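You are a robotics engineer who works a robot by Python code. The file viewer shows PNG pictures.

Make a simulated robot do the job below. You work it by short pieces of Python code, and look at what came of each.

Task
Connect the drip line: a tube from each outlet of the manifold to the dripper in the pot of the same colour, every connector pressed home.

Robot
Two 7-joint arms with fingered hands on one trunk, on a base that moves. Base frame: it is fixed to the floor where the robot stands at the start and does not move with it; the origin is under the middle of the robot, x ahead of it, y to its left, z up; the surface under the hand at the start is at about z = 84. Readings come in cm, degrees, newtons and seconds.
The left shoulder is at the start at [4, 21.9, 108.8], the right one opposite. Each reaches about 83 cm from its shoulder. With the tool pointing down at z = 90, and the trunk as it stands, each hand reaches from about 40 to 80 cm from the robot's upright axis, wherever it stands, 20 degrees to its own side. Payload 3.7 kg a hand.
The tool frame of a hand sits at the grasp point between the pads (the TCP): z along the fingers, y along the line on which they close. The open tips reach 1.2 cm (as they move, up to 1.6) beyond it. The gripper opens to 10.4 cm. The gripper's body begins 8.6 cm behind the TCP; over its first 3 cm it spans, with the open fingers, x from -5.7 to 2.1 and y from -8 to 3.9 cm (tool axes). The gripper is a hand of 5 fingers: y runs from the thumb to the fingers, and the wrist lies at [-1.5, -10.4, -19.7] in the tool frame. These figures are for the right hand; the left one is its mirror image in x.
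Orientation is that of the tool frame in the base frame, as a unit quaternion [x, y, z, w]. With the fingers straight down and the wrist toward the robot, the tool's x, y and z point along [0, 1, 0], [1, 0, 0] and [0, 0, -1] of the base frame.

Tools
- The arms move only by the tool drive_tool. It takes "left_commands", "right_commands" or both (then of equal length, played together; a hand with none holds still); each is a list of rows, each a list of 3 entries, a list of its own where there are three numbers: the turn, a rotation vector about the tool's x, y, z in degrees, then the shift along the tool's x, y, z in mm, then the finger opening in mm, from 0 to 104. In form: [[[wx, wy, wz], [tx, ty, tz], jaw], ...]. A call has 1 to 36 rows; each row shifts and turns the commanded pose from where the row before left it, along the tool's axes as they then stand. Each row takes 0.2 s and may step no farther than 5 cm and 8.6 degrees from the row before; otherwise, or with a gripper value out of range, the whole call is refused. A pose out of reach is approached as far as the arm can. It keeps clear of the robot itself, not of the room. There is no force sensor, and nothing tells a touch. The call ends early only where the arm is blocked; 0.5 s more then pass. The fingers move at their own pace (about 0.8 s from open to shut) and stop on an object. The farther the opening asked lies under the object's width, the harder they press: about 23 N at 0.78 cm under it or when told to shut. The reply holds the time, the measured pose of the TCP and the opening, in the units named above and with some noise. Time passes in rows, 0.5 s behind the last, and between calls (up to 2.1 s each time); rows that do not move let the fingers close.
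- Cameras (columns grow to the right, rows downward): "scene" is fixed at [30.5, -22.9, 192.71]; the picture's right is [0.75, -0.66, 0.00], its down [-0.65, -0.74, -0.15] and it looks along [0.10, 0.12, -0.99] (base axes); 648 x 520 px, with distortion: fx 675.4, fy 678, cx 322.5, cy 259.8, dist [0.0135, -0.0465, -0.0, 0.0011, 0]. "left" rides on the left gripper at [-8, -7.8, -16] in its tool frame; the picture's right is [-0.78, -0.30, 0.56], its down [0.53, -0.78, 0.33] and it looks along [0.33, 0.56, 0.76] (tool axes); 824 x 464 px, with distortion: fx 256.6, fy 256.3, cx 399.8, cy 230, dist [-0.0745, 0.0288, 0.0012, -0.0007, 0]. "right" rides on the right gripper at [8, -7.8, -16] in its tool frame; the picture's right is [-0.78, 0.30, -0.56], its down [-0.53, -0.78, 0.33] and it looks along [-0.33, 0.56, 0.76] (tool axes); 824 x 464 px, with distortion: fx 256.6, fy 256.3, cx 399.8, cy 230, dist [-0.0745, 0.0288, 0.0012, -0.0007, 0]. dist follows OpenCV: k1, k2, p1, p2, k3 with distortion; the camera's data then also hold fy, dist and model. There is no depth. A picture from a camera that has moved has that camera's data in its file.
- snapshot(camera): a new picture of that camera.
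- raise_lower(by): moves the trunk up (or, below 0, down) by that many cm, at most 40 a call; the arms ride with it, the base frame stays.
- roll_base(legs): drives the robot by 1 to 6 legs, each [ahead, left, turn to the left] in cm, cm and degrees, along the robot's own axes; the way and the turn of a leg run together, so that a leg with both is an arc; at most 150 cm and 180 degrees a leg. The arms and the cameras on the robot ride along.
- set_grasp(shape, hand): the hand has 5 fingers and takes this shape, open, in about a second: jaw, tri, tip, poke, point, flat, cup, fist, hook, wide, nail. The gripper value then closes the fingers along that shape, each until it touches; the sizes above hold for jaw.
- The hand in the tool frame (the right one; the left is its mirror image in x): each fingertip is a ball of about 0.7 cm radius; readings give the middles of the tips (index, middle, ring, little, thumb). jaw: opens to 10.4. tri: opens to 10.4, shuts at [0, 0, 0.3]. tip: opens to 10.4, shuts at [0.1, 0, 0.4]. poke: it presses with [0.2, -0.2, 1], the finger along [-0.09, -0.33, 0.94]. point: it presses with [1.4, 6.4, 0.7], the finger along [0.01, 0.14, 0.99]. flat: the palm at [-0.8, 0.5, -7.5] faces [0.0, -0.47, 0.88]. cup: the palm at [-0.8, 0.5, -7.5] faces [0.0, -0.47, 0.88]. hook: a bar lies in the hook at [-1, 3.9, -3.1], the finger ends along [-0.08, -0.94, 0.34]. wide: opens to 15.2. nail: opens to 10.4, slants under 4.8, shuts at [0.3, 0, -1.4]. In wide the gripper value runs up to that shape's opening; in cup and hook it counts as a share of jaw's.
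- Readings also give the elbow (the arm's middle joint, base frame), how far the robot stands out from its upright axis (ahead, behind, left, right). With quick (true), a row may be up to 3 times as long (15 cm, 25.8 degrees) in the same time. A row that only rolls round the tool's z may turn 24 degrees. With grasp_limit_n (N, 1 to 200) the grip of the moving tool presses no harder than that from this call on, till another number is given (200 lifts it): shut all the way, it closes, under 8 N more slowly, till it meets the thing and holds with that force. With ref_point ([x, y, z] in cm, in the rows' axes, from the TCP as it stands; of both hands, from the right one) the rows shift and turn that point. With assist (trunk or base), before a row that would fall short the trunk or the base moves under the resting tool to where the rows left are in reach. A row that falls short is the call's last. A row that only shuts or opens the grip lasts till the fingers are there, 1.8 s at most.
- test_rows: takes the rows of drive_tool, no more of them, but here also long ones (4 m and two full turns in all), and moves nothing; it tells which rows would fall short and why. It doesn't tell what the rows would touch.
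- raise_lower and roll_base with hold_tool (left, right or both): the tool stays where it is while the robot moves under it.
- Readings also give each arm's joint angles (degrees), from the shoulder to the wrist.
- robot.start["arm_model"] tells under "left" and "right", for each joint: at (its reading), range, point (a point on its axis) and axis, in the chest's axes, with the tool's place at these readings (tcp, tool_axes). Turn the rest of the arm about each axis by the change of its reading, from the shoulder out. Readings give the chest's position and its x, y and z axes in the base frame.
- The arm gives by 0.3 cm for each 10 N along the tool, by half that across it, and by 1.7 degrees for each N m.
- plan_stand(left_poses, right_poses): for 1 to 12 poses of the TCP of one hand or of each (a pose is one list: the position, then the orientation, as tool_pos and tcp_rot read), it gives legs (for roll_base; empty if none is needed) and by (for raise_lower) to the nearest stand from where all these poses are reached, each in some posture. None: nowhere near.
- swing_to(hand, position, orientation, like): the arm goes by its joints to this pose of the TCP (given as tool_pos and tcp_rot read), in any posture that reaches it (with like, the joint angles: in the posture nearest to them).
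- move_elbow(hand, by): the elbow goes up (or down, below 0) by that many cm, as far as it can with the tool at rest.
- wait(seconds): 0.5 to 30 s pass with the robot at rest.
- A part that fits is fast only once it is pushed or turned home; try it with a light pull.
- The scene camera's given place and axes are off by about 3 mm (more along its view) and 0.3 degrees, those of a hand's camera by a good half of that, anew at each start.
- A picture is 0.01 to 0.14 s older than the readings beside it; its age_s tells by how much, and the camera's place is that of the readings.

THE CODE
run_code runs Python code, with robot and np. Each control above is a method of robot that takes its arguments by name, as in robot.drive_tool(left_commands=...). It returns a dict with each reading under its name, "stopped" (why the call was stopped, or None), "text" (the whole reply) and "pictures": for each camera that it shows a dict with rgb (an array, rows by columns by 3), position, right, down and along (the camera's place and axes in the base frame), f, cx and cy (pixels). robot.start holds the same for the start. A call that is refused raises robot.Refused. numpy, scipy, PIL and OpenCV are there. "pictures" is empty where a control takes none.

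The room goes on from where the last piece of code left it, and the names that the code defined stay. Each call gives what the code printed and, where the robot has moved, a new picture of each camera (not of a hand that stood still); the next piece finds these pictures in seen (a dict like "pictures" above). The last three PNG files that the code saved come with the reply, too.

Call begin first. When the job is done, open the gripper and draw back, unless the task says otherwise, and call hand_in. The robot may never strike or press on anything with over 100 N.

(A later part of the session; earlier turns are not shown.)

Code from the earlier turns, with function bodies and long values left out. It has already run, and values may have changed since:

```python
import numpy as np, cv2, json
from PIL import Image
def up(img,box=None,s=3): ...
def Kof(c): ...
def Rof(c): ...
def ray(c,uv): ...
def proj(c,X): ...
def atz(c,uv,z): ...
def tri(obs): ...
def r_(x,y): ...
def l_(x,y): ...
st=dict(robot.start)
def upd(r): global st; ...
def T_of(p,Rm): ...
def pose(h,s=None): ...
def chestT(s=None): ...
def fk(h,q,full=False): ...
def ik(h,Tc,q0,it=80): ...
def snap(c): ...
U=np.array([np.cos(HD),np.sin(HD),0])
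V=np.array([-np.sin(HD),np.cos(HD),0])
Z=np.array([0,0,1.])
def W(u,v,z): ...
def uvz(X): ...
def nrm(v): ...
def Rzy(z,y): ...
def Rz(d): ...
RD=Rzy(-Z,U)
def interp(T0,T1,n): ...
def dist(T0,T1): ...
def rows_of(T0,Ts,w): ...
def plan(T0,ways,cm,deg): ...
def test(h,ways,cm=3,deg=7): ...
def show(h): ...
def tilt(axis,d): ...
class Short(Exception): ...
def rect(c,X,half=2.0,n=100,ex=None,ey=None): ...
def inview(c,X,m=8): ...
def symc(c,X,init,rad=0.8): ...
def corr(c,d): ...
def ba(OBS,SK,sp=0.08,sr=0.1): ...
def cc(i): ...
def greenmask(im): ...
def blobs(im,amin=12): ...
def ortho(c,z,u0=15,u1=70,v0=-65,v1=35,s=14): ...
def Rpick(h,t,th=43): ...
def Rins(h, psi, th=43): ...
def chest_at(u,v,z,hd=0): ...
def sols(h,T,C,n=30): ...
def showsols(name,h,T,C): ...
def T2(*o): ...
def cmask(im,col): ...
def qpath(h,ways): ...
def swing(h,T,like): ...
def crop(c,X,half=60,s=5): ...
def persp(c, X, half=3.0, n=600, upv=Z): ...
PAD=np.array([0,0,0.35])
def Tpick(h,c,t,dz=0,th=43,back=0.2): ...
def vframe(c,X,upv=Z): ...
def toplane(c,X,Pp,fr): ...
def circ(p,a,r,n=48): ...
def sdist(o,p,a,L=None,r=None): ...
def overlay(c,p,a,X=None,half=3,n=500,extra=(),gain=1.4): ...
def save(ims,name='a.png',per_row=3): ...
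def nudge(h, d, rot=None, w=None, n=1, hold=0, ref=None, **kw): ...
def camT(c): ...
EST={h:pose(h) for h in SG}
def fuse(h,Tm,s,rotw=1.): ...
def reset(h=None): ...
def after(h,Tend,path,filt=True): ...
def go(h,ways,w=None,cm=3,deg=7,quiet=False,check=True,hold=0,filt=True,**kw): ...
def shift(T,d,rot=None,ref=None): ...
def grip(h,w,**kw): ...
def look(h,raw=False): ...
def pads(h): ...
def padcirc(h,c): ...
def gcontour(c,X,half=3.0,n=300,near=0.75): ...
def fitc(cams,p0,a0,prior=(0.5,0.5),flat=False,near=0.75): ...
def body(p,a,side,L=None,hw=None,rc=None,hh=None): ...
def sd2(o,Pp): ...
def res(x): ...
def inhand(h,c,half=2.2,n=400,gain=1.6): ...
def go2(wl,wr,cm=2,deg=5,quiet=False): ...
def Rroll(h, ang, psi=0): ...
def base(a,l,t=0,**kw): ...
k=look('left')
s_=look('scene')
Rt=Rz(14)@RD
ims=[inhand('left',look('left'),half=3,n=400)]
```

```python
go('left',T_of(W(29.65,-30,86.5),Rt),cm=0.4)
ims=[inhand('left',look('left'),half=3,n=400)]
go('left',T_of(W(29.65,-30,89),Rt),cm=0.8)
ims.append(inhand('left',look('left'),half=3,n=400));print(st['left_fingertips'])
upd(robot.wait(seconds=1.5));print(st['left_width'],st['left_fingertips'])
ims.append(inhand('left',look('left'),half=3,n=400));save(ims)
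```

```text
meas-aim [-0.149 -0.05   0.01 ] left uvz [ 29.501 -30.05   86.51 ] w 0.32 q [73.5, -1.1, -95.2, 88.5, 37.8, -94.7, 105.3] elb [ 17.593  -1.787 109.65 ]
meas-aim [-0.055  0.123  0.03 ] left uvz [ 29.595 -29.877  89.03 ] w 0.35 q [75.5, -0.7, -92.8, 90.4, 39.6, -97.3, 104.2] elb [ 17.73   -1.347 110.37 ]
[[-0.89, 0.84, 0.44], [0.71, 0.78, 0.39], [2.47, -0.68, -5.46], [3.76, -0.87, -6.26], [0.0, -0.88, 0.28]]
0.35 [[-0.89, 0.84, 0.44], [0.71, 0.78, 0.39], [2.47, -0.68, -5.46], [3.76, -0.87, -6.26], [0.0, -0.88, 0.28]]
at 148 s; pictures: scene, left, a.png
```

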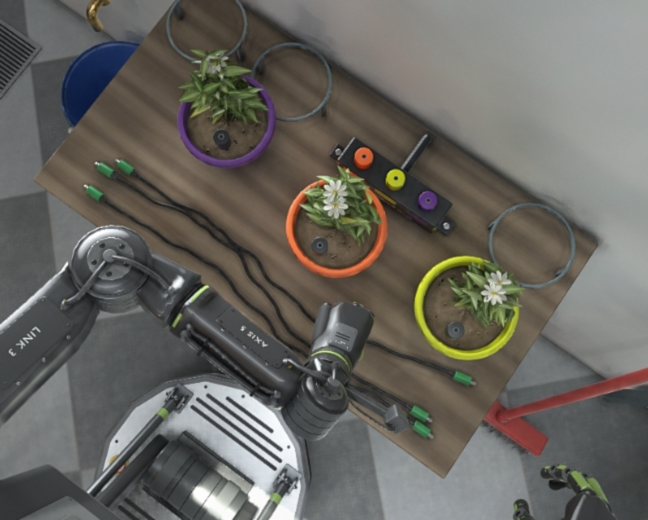

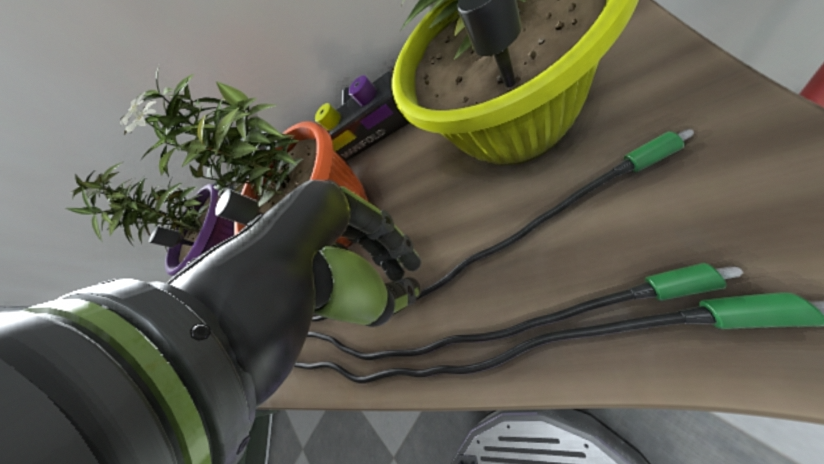

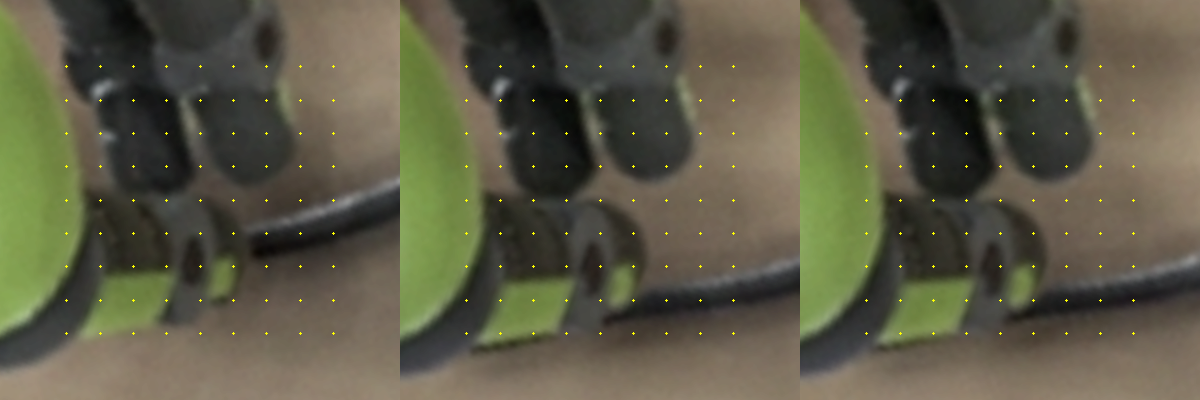

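```python
grip('left',16)
go('left',T_of(W(29.65,-30,85.9),Rt),cm=1)
go('left',T_of(W(29.65,-30,85.1),Rt),cm=0.35,filt=False)
ims=[inhand('left',look('left'),half=3,n=400)]
grip('left',0,grasp_limit_n=10)
for i in range(2):
    upd(robot.wait(seconds=1.0));print(st['left_width'],st['left_fingertips'])
    ims.append(inhand('left',look('left'),half=3,n=400))
go('left',T_of(W(29.65,-30,86.5),Rt),cm=0.4)
ims.append(inhand('left',look('left'),half=3,n=400));print(st['left_fingertips'])
go('left',T_of(W(29.65,-30,88.5),Rt),cm=0.8)
ims.append(inhand('left',look('left'),half=3,n=400));print(st['left_fingertips'])
upd(robot.wait(seconds=1.5));print(st['left_width'],st['left_fingertips'])
ims.append(inhand('left',look('left'),half=3,n=400));save(ims)
```

```text
left width 1.65 tips [-0.88, 1.5, 0.41] [0.04, -1.61, 0.36]
meas-aim [-0.104 -0.163  0.07 ] left uvz [ 29.546 -30.163  85.97 ] w 1.69 q [72.4, -1.2, -94.9, 88.1, 36.7, -94.7, 105.0] elb [ 17.325  -1.959 109.   ]
meas-aim [0.074 0.02  0.18 ] left uvz [ 29.724 -29.98   85.28 ] w 1.68 q [72.2, -1.3, -96.3, 87.2, 36.5, -93.3, 105.6] elb [ 17.571  -1.751 108.89 ]
left width 0.52 tips [-0.9, 0.94, 0.41] [-0.02, -1.13, 0.23]
0.0 [[-0.92, 0.35, 0.4], [0.79, 0.26, 0.53], [2.51, -0.72, -5.83], [3.58, -0.71, -6.56], [-0.06, -0.83, 0.34]]
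0.0 [[-0.92, 0.35, 0.4], [0.79, 0.26, 0.53], [2.51, -0.48, -6.5], [3.72, -0.49, -7.02], [-0.06, -0.83, 0.34]]
meas-aim [-0.003 -0.044 -0.04 ] left uvz [ 29.647 -30.044  86.46 ] w 0.0 q [73.2, -1.1, -95.1, 88.3, 37.4, -94.7, 105.1] elb [ 17.463  -1.642 109.74 ]
[[-0.88, 0.36, 0.4], [0.8, 0.39, 0.65], [2.51, -0.48, -6.5], [3.72, -0.49, -7.02], [-0.06, -0.83, 0.34]]
meas-aim [-0.118  0.036  0.03 ] left uvz [ 29.532 -29.964  88.53 ] w 0.0 q [74.7, -0.8, -93.2, 90.1, 38.8, -97.0, 104.4] elb [ 17.725  -1.582 110.26 ]
[[-0.96, 0.29, 0.39], [0.8, 0.39, 0.65], [2.51, -0.48, -6.5], [3.72, -0.49, -7.02], [0.06, -0.8, 0.38]]
0.0 [[-0.82, 0.07, 0.32], [0.8, 0.39, 0.65], [2.51, -0.48, -6.5], [3.72, -0.49, -7.02], [-0.02, -0.68, 0.38]]
at 160 s; pictures: scene, left, a.png
```

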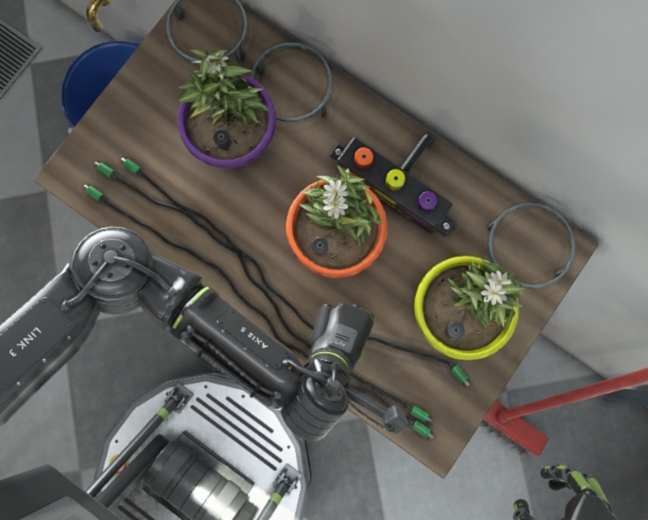

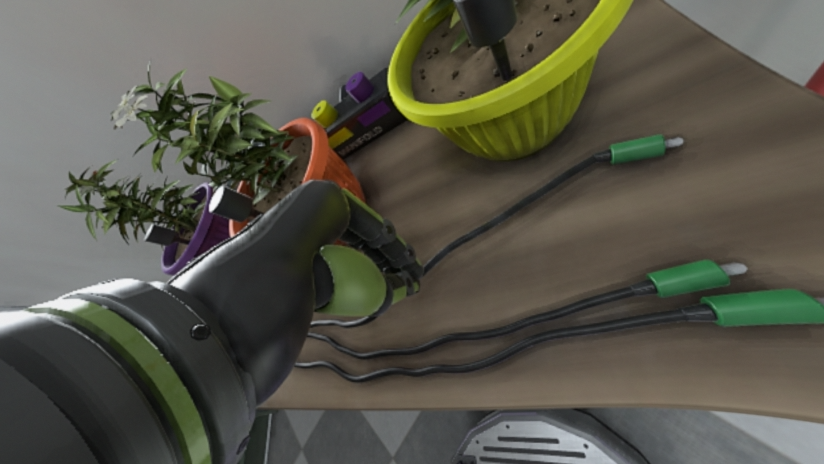

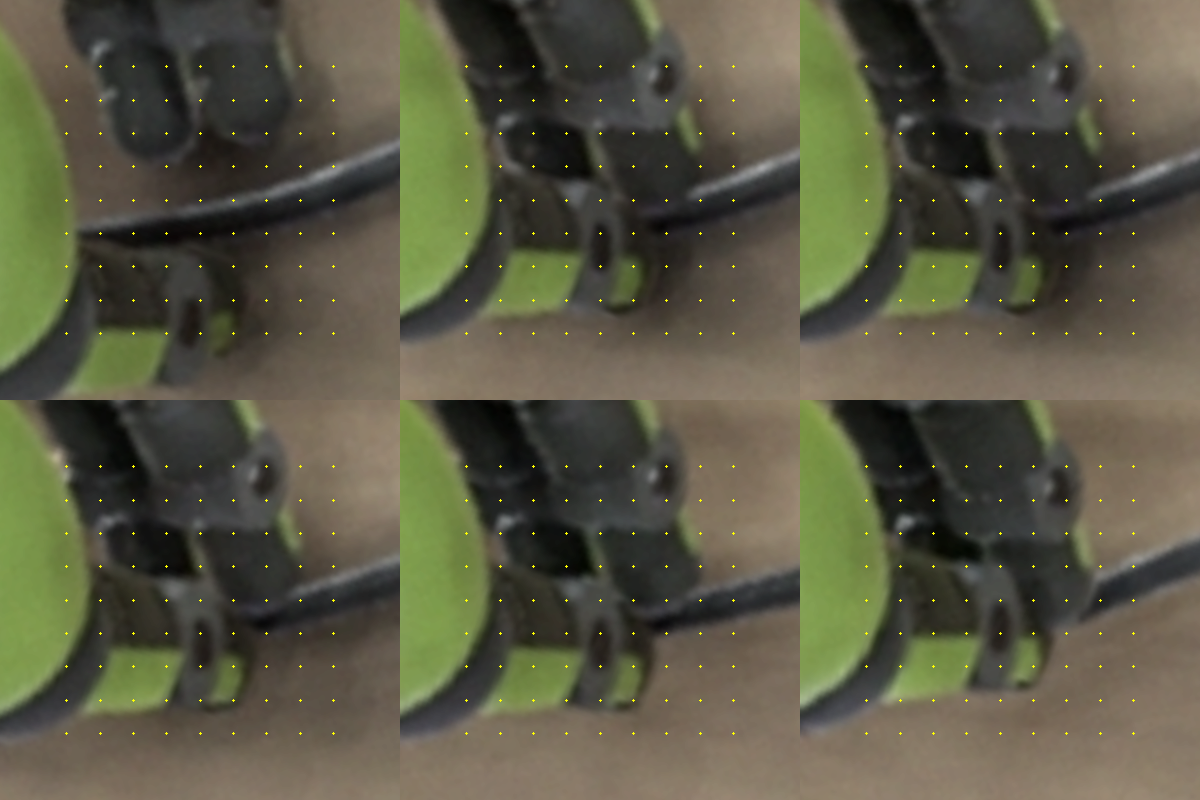

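```python
go('left',[T_of(W(28.5,-30,96),Rz(5)@RD)],cm=1)
ims=[inhand('left',look('left'),half=3,n=400)];print(st['left_fingertips'])
k=look('right');save([k['rgb']],'b.png');save(ims)
```

```text
meas-aim [-0.13   0.039  0.1  ] left uvz [ 28.37  -29.961  96.1  ] w 0.0 q [81.3, 2.2, -87.3, 98.6, 44.7, -99.5, 96.9] elb [ 18.415   0.123 114.31 ]
[[-0.81, 0.02, 0.24], [0.8, 0.39, 0.65], [2.51, -0.48, -6.5], [3.72, -0.49, -7.02], [0.01, -0.52, 0.22]]
at 163 s; pictures: scene, left, b.png, a.png
```

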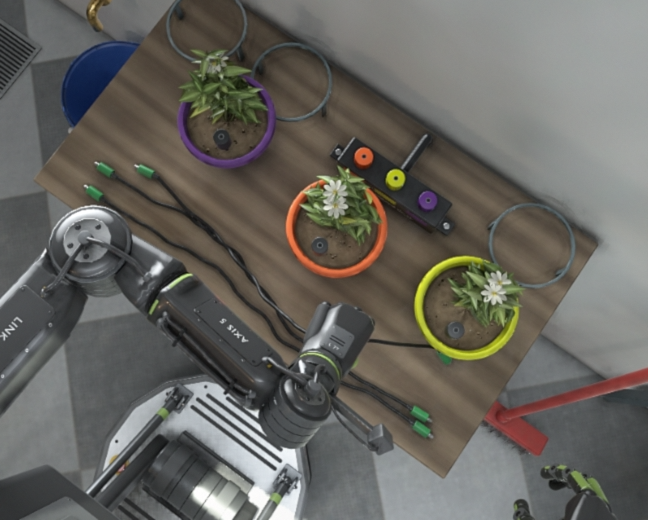

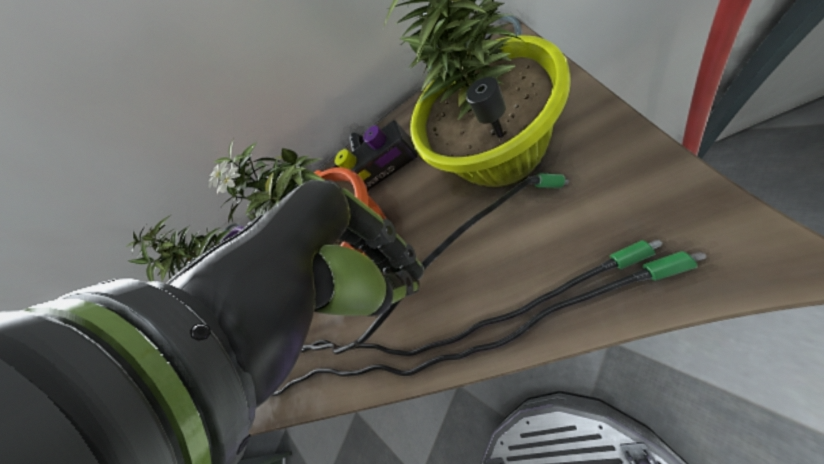

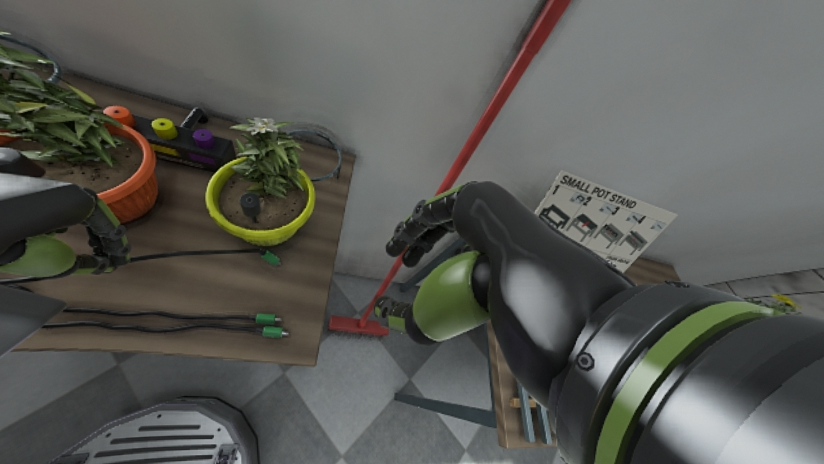

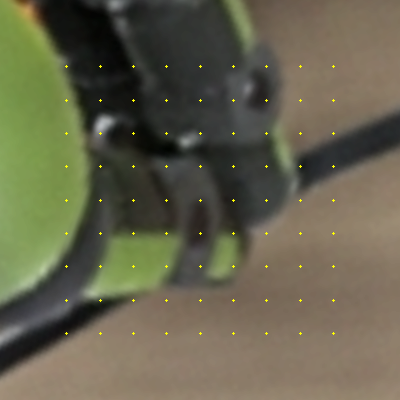

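```python
go('left',[T_of(W(27,-31,101),RD),T_of(W(28,-32,106),RD)],cm=0.8)
upd(robot.wait(seconds=2))
k=look('right');k2=look('left');s_=look('scene')
save([persp(k,W(28,-33,95),16,800),persp(k2,W(28,-33,90),10,800,U)])
```

```text
meas-aim [ 0.01  -0.045  0.05 ] left uvz [ 28.01  -32.045 106.05 ] w 0.0 q [94.0, -0.5, -80.9, 95.8, 57.4, -101.1, 90.4] elb [ 18.893  -1.433 121.43 ]
at 169 s; pictures: scene, left, a.png
```

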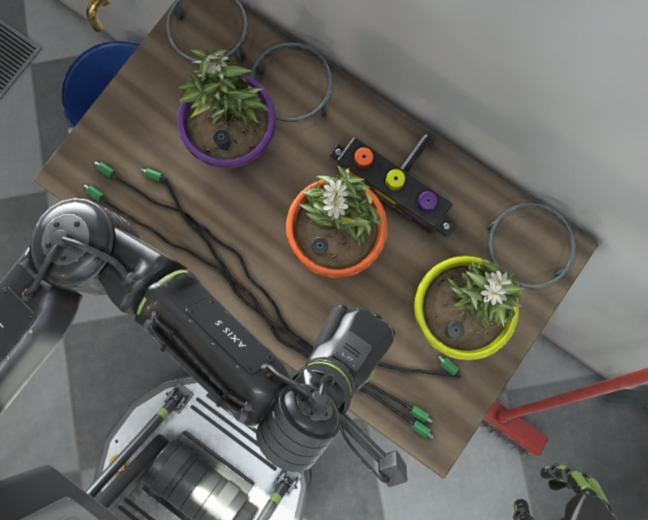

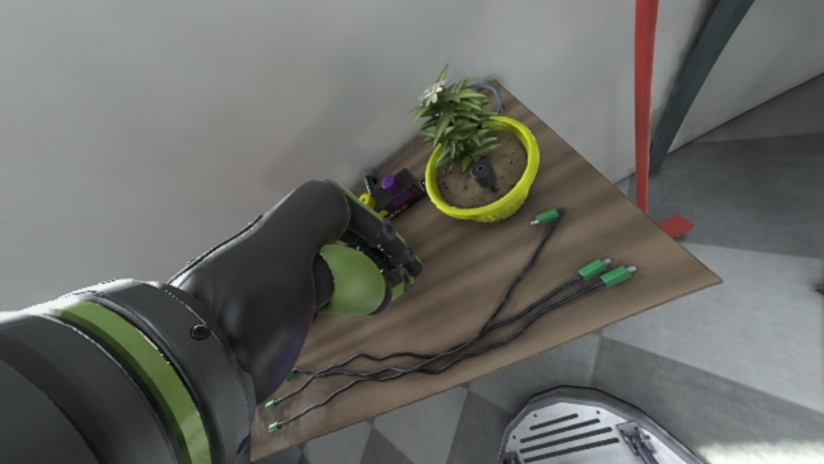

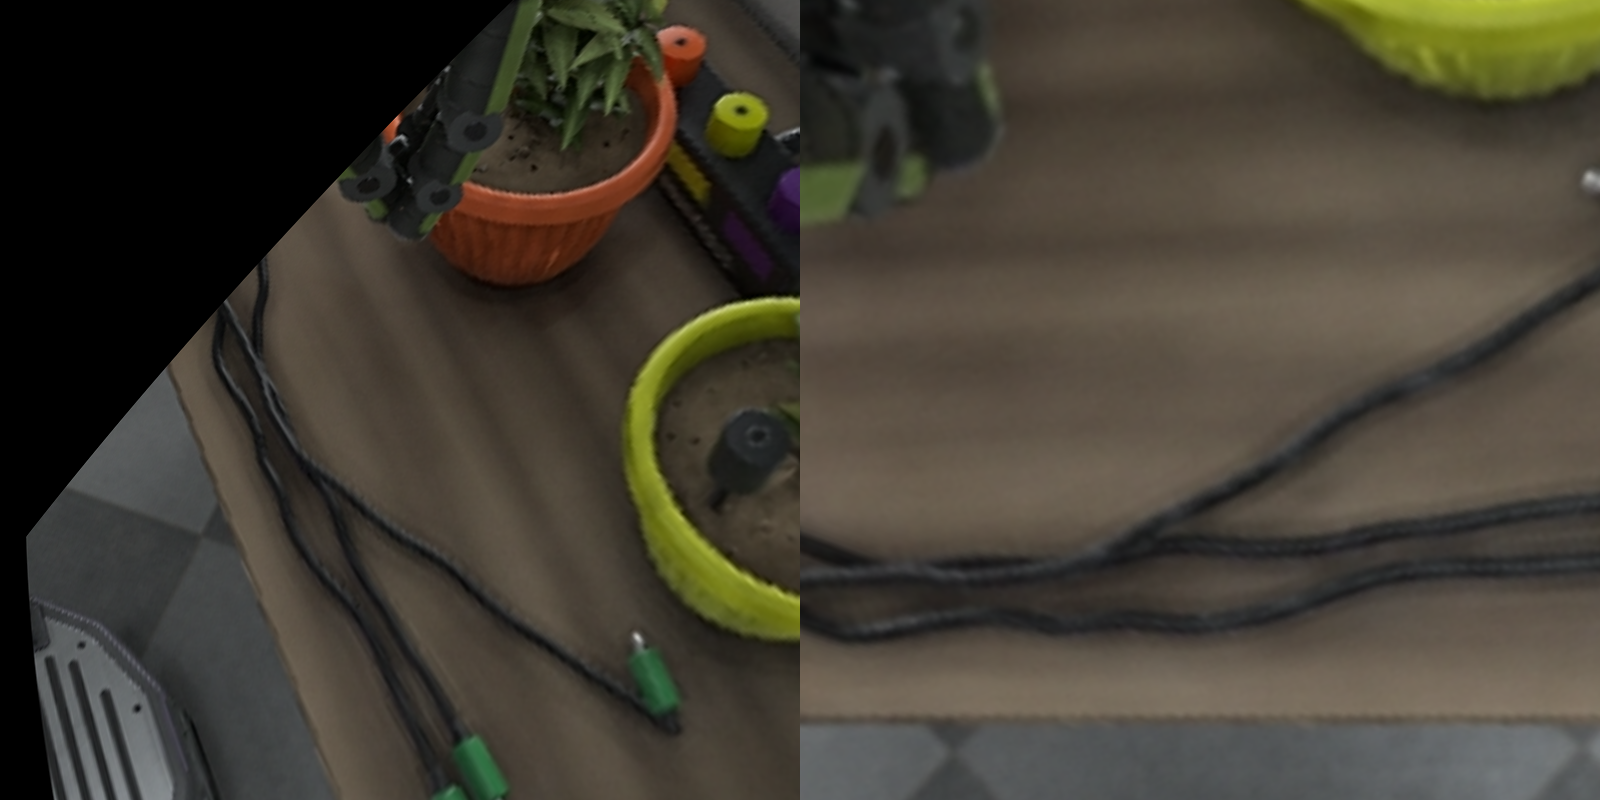

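```python
grip('left',26,grasp_limit_n=200)
go('left',[T_of(W(26,-20,112),RD),T_of(W(24,12,112),RD)])
def smap(z=84.7,name='a.png',u0=10,u1=60):
    s_=look('scene');Image.fromarray(ortho(s_,z,u0=u0,u1=u1,v0=-60,v1=35,s=18)).save(name);return s_
s_=smap()
```

```text
left width 2.73 tips [-0.95, 2.01, 0.45] [0.05, -2.14, 0.28]
meas-aim [-0.068 -0.001  0.01 ] left uvz [ 23.932  11.999 112.01 ] w 2.71 q [97.0, 81.2, -69.1, 124.8, 81.3, -85.3, 43.2] elb [ -6.201  32.036 120.4  ]
at 177 s; pictures: scene, left, a.png
```

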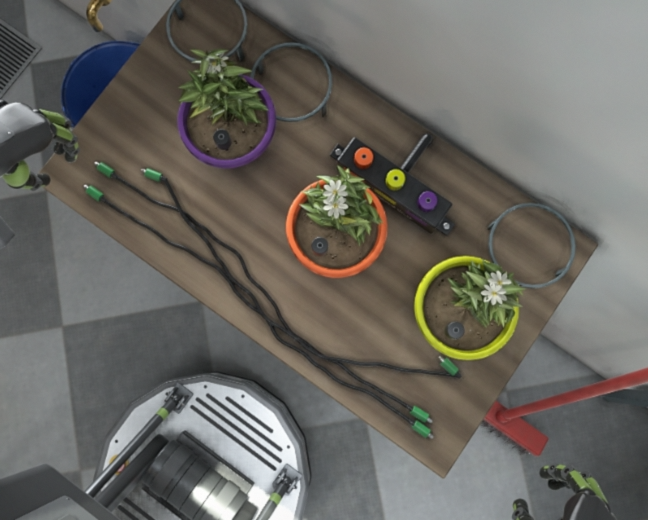

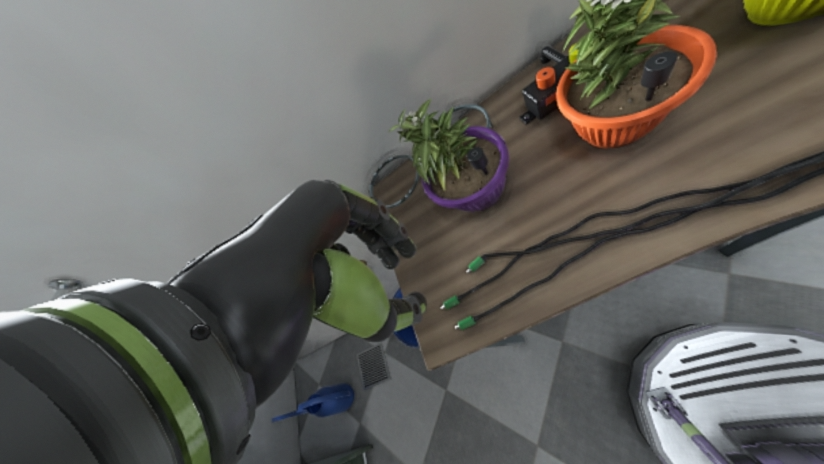

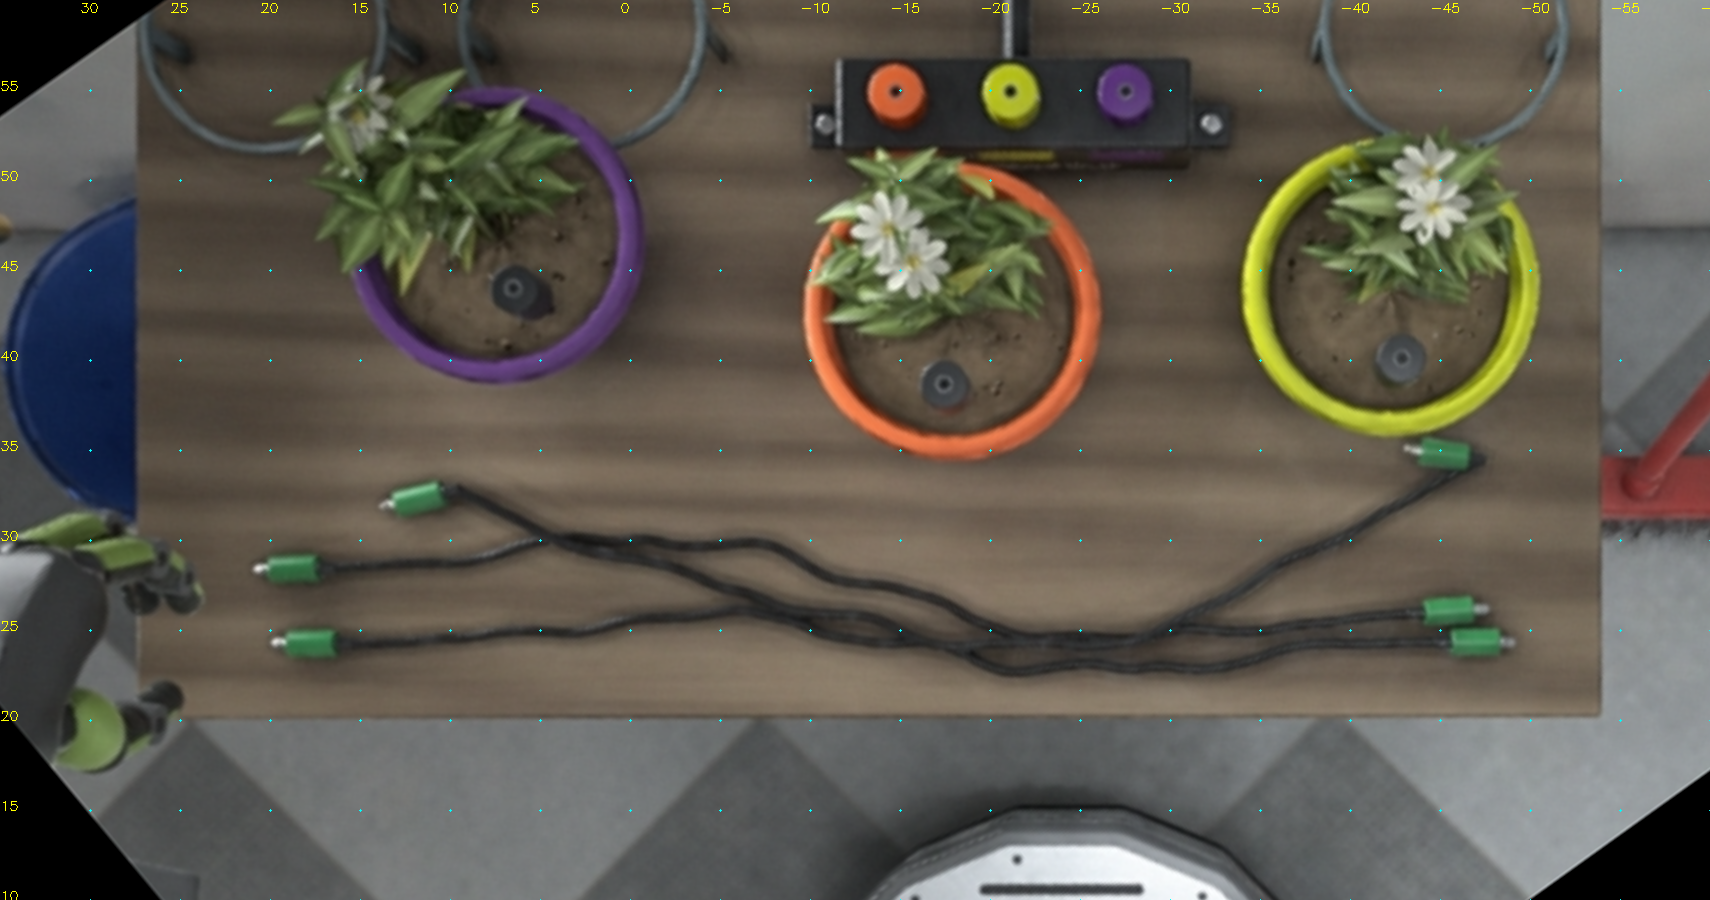

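```python
base(0,12)
def Tflat(h,p,a,z):
    y=nrm(np.cross(Z,a*[1,1,0]));y=y if y@U>0 else -y
    return T_of([p[0],p[1],z],Rzy(-Z,y))
p,ax,q=fitc([s_],W(32.4,11.8,84.9),nrm(W(-.22,.97,0)),prior=(0.15,0.2),flat=True);print(uvz(p),uvz(ax),q)
go('left',[T_of(W(30,13,100),RD),Tflat('left',p,ax,91)],w=30)
k=look('left');p,ax,q=fitc([s_,k],p,ax,prior=(0.15,0.2),flat=True);print(uvz(p),uvz(ax),q)
save([overlay(k,p,ax),overlay(s_,p,ax)])
```

```text
chest [-16.561  -8.916 118.78 ] [-14.28, -12.87, 13.3]
[32.237 11.769 84.799] [-0.193  0.981  0.   ] [0.101]
meas-aim [-0.04  -0.185  0.   ] left uvz [32.197 11.584 91.   ] w 3.04 q [74.5, 52.1, -86.5, 117.4, 40.9, -79.4, 81.3] elb [  7.463  36.591 112.77 ]
[32.297 11.653 84.771] [-0.225  0.974  0.   ] [0.087, 0.015]
at 181 s; pictures: scene, right, left, a.png
```

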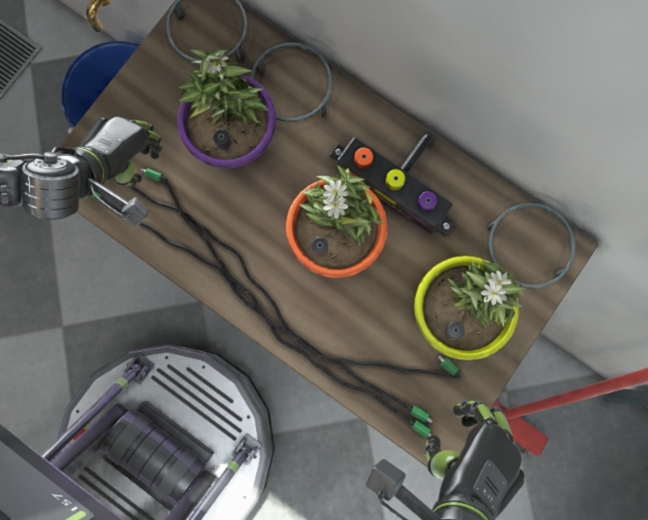

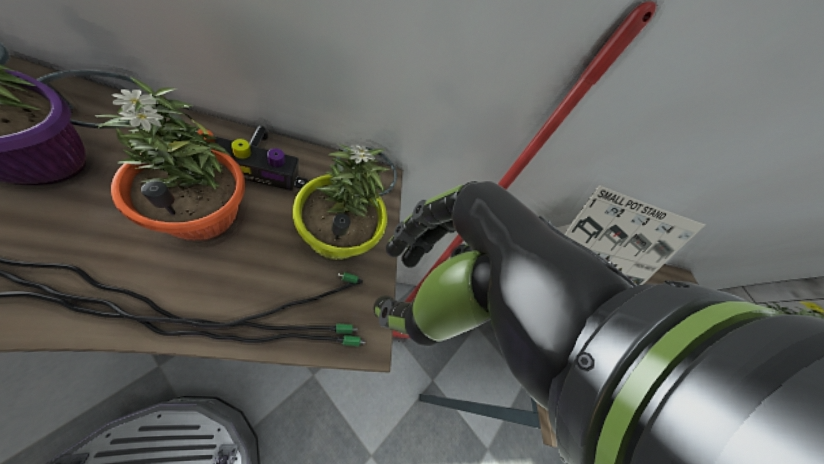

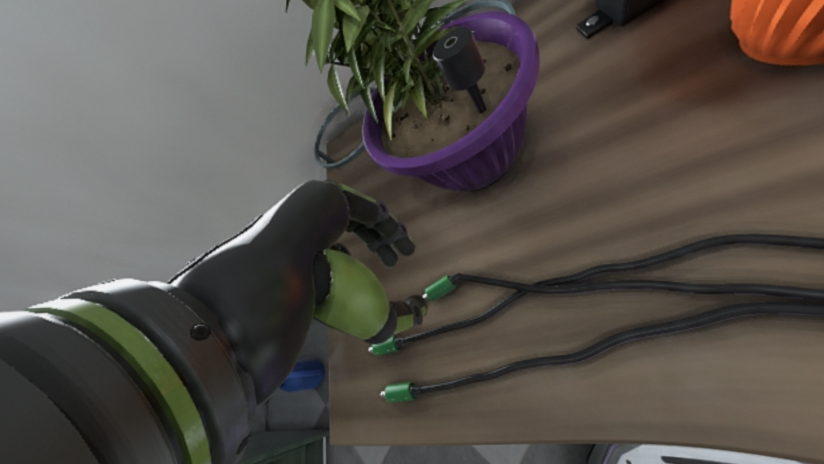

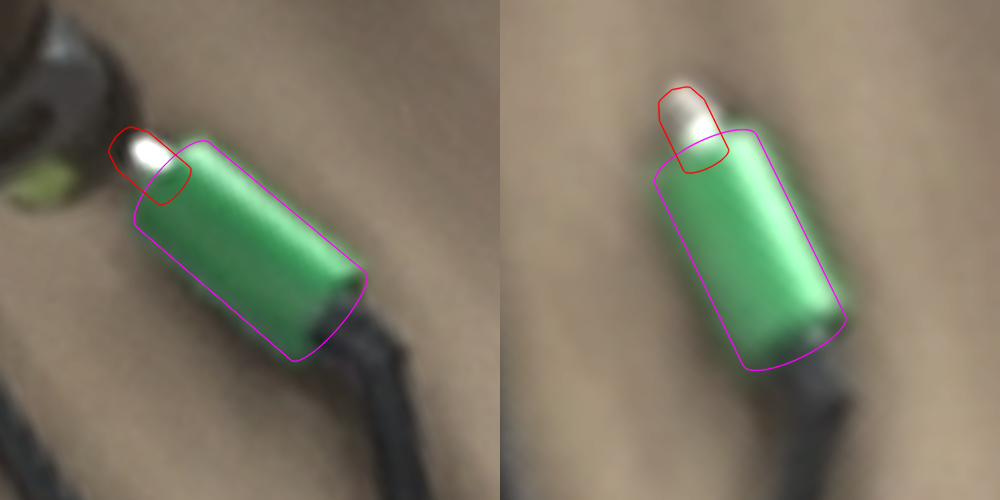

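```python
def pickflat(h,p,ax,z=85.15,lift=2):
    go(h,Tflat(h,p,ax,z+0.8),cm=1.5,quiet=True)
    go(h,Tflat(h,p,ax,z),cm=0.4,filt=False)
    ims=[inhand(h,look(h),half=3)]
    grip(h,0,grasp_limit_n=10);upd(robot.wait(seconds=0.8))
    ims.append(inhand(h,look(h),half=3))
    go(h,Tflat(h,p,ax,z+lift),cm=0.6)
    ims.append(inhand(h,look(h),half=3));print(st[h+'_fingertips']);save(ims)
pickflat('left',p,ax)
```

```text
meas-aim [0.154 0.044 0.02 ] left uvz [32.45  11.698 85.17 ] w 3.07 q [68.4, 50.2, -89.8, 113.1, 33.2, -74.8, 85.8] elb [  7.641  36.178 110.36 ]
left width 1.58 tips [-0.88, 1.39, 0.33] [0.03, -1.73, 0.33]
meas-aim [ 0.094 -0.034  0.12 ] left uvz [32.39  11.619 87.27 ] w 0.84 q [70.2, 50.9, -88.3, 114.7, 35.7, -76.7, 84.5] elb [  7.417  36.355 111.2  ]
[[-0.92, 1.01, 0.45], [0.87, 1.0, 0.37], [2.42, -0.55, -6.49], [3.66, -0.48, -7.05], [-0.01, -1.39, 0.29]]
at 187 s; pictures: scene, left, a.png
```

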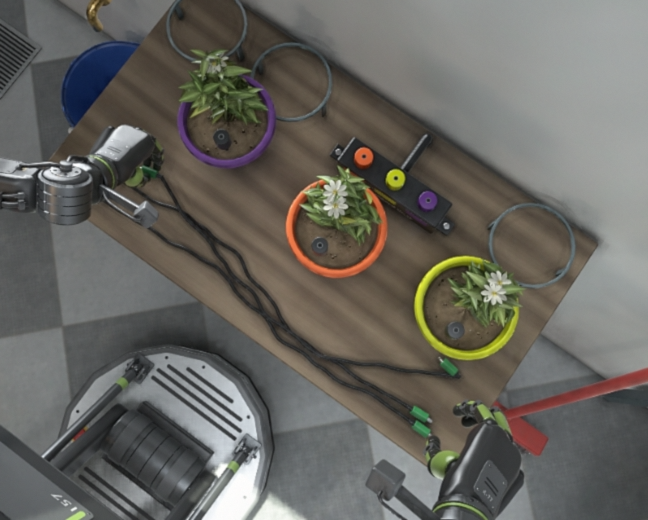

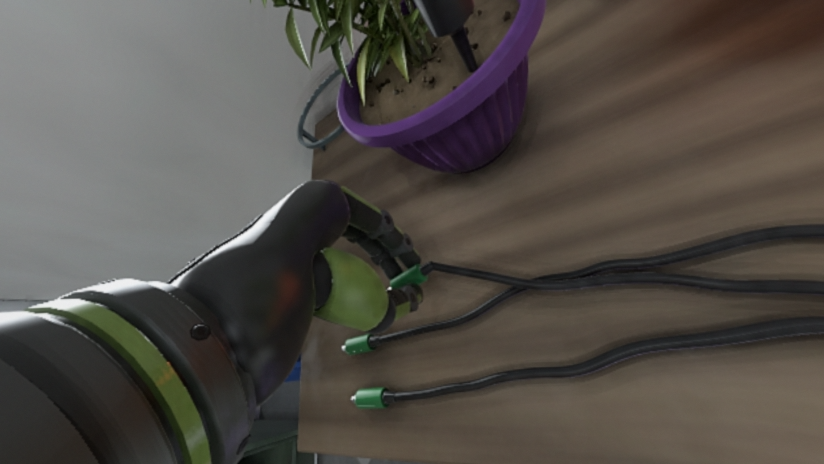

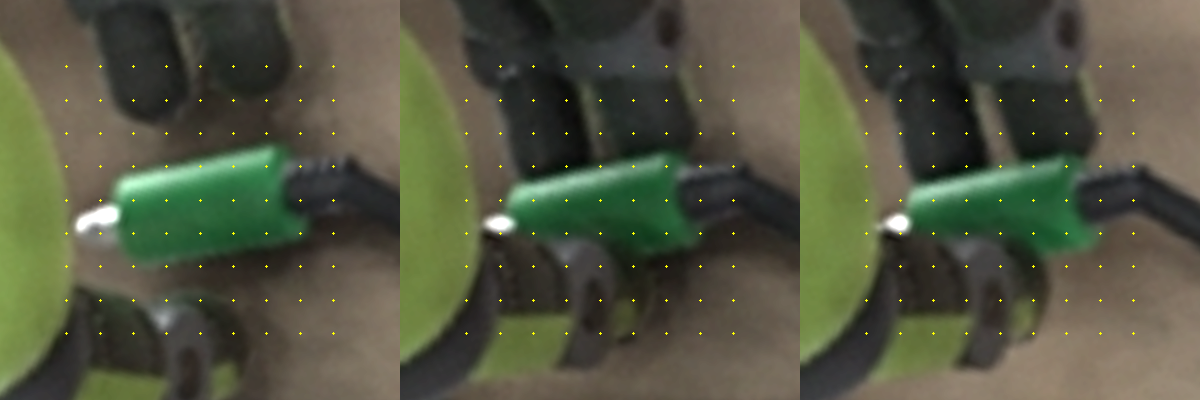

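```python
go('left',T_of(W(33,32.6,87.3),RD),cm=1.2)
k=look('left');save([inhand('left',k,half=3)],'b.png');s_=smap()
```

```text
meas-aim [-0.008  0.006 -0.09 ] left uvz [32.992 32.606 87.21 ] w 0.84 q [69.6, 76.8, -87.6, 99.2, 60.8, -40.6, 35.9] elb [ -4.347  43.101 115.9  ]
at 192 s; pictures: scene, left, b.png, a.png
```

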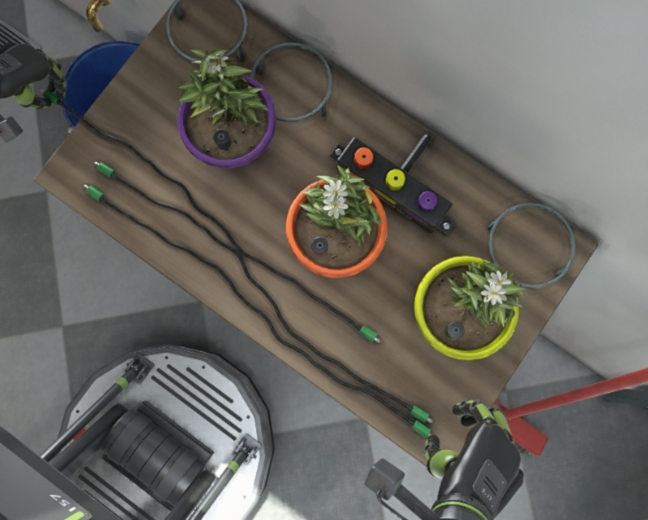

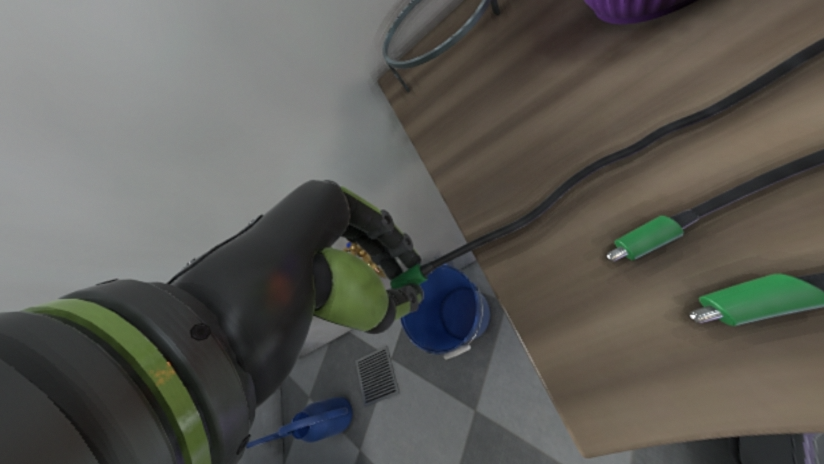

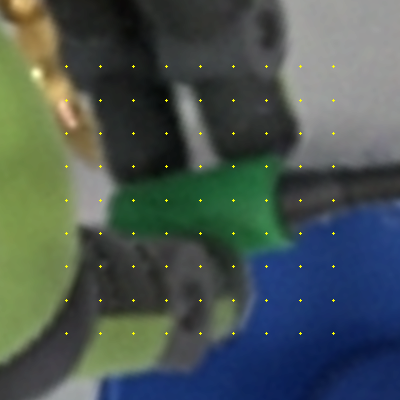

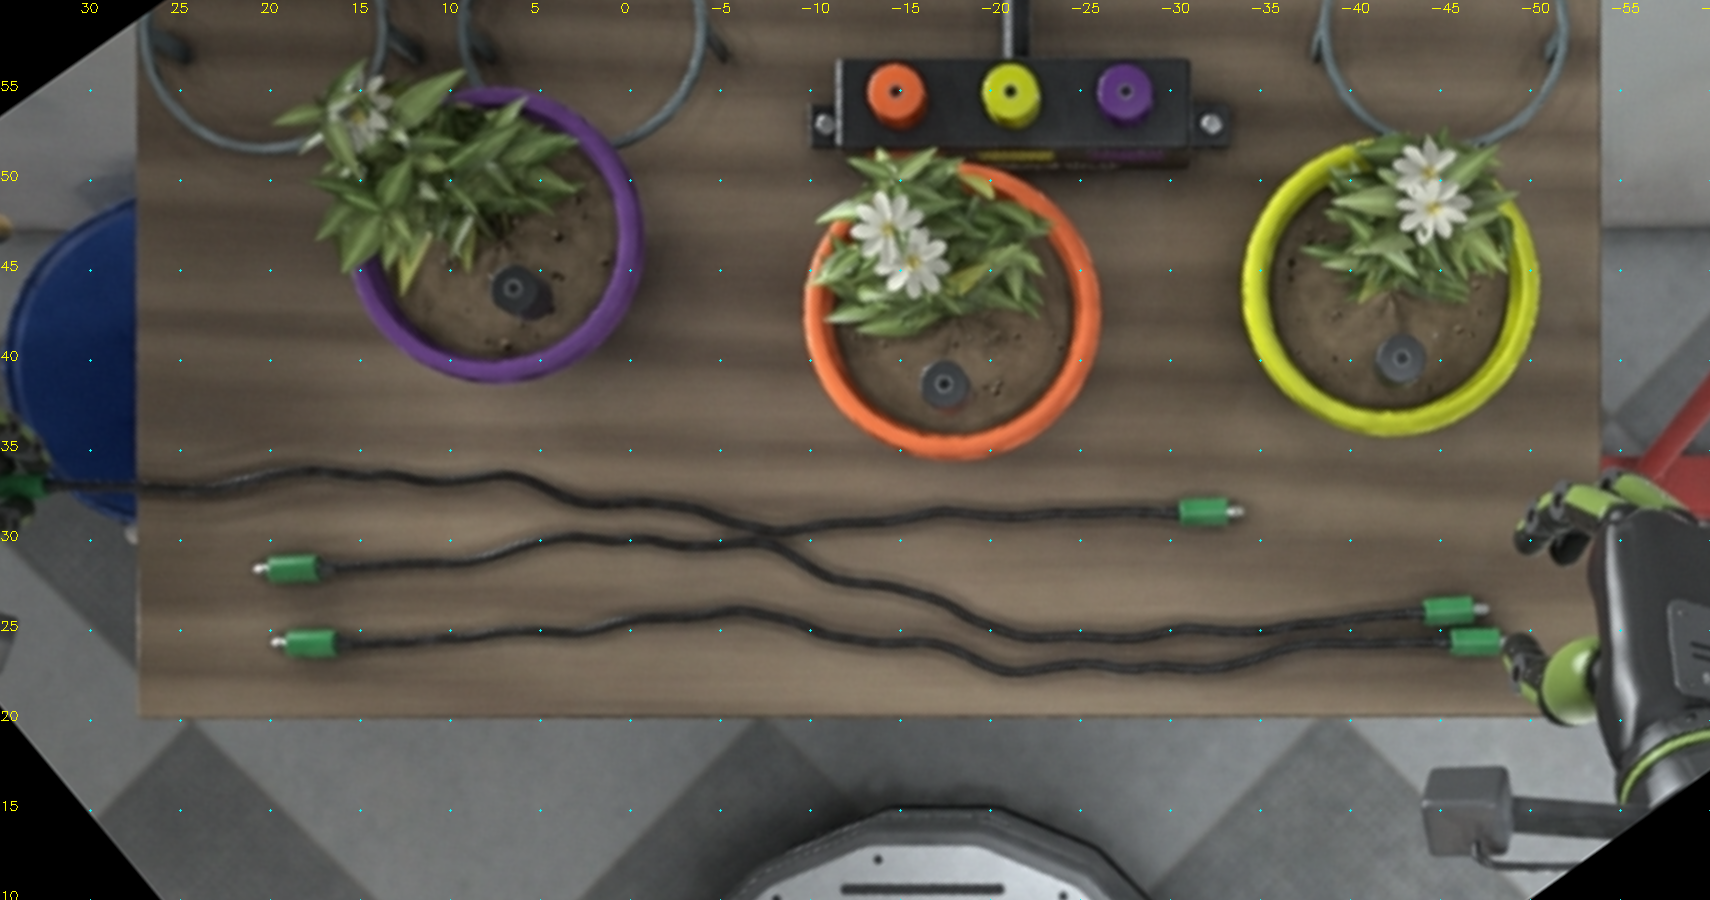

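```python
print('cabinet',T2((18,(361,399)),(17,(355,399))))
def jointT(h,J,Rm,sgn):
    # pose with the connector's rear joint (2.3 cm along sgn*x from the pads) at J
    return T_of(J-Rm@(PAD+np.array([sgn*2.3,0,0])),Rm)
J=W(33,30.6,84.7)
go('left',[jointT('left',J+0.8*Z,RD,-1),jointT('left',J,Rroll('left',30),-1)],cm=0.8,deg=5)
ims=[inhand('left',look('left'),half=4)]
grip('left',30,grasp_limit_n=200);upd(robot.wait(seconds=1))
ims.append(inhand('left',look('left'),half=4))
upd(robot.wait(seconds=1))
ims.append(inhand('left',look('left'),half=4));save(ims)
```

```text
cabinet (array([  2.739, 123.719,  -6.08 ]), array([0.06, 0.06]))
meas-aim [-0.011 -0.046 -0.033] left uvz [32.989 32.72  83.82 ] w 0.84 q [57.1, 74.4, -82.8, 76.5, 133.6, -31.1, -21.3] elb [ -3.857  43.044 113.35 ]
left width 2.95 tips [-0.85, 2.18, 0.38] [0.04, -2.25, 0.3]
at 198 s; pictures: scene, left, a.png
```

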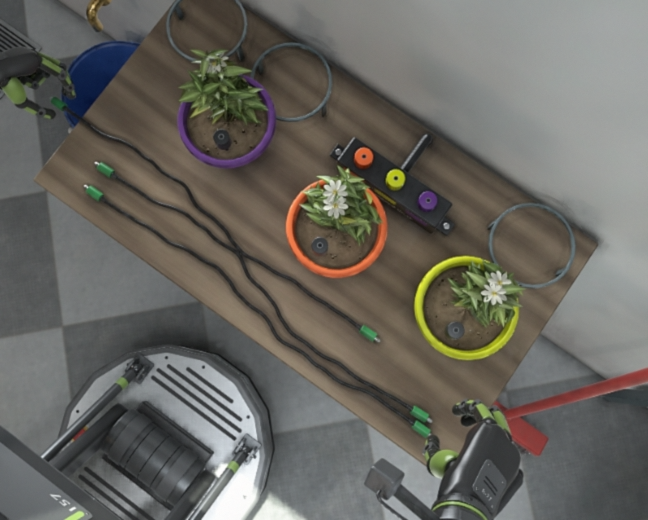

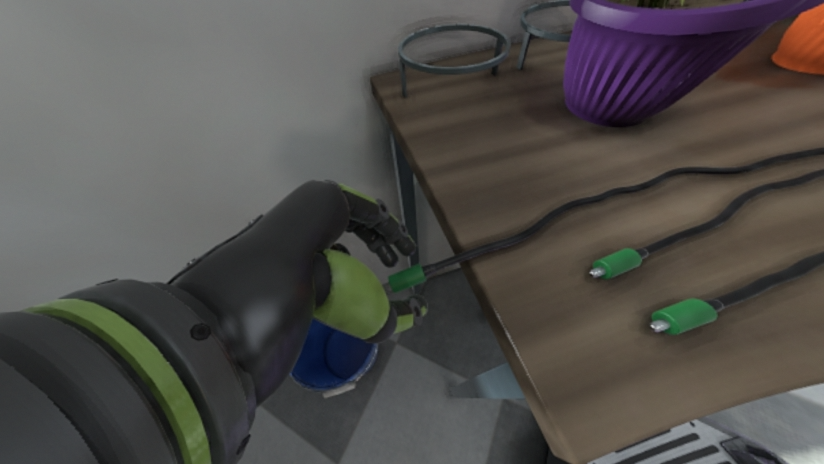

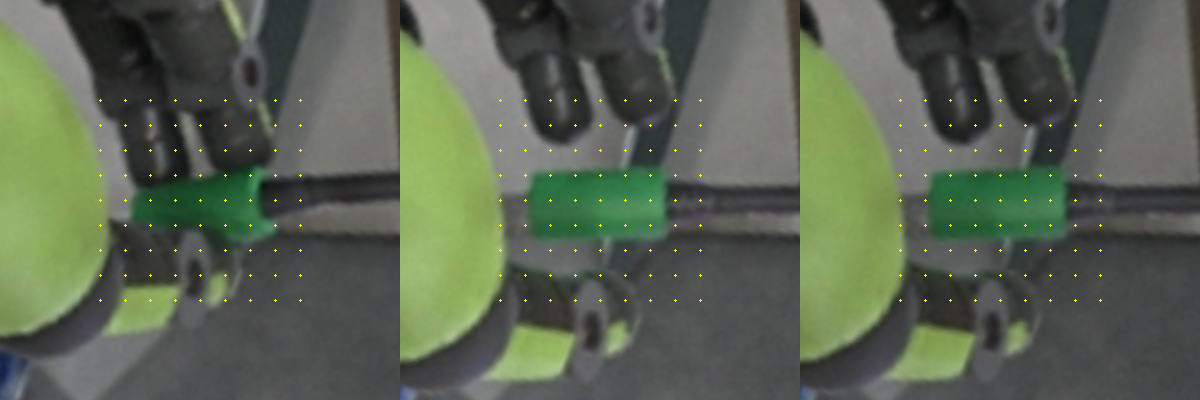

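```python
k1=look('left');s_=look('scene')
go('left',[shift(EST['left'],W(0,1,5)),T_of(W(33,36,89),Rroll('left',0))],cm=1.5)
k2=look('left');s_=look('scene')
p,ax,q=fitc([k1,k2,s_],W(33,32.8,84.3),V,prior=(1,0.5));print(uvz(p),uvz(ax),q)
save([overlay(k,p,ax,half=5) for k in (k1,k2,s_)])
```

```text
meas-aim [-0.035 -0.146  0.07 ] left uvz [32.965 35.854 89.07 ] w 2.95 q [71.7, 79.2, -86.6, 95.4, 70.0, -41.2, 24.8] elb [ -5.077  43.997 116.   ]
[32.872 32.625 83.712] [ 0.013  0.986 -0.167] [0.014, 0.078, 0.032]
at 200 s; pictures: scene, left, a.png
```

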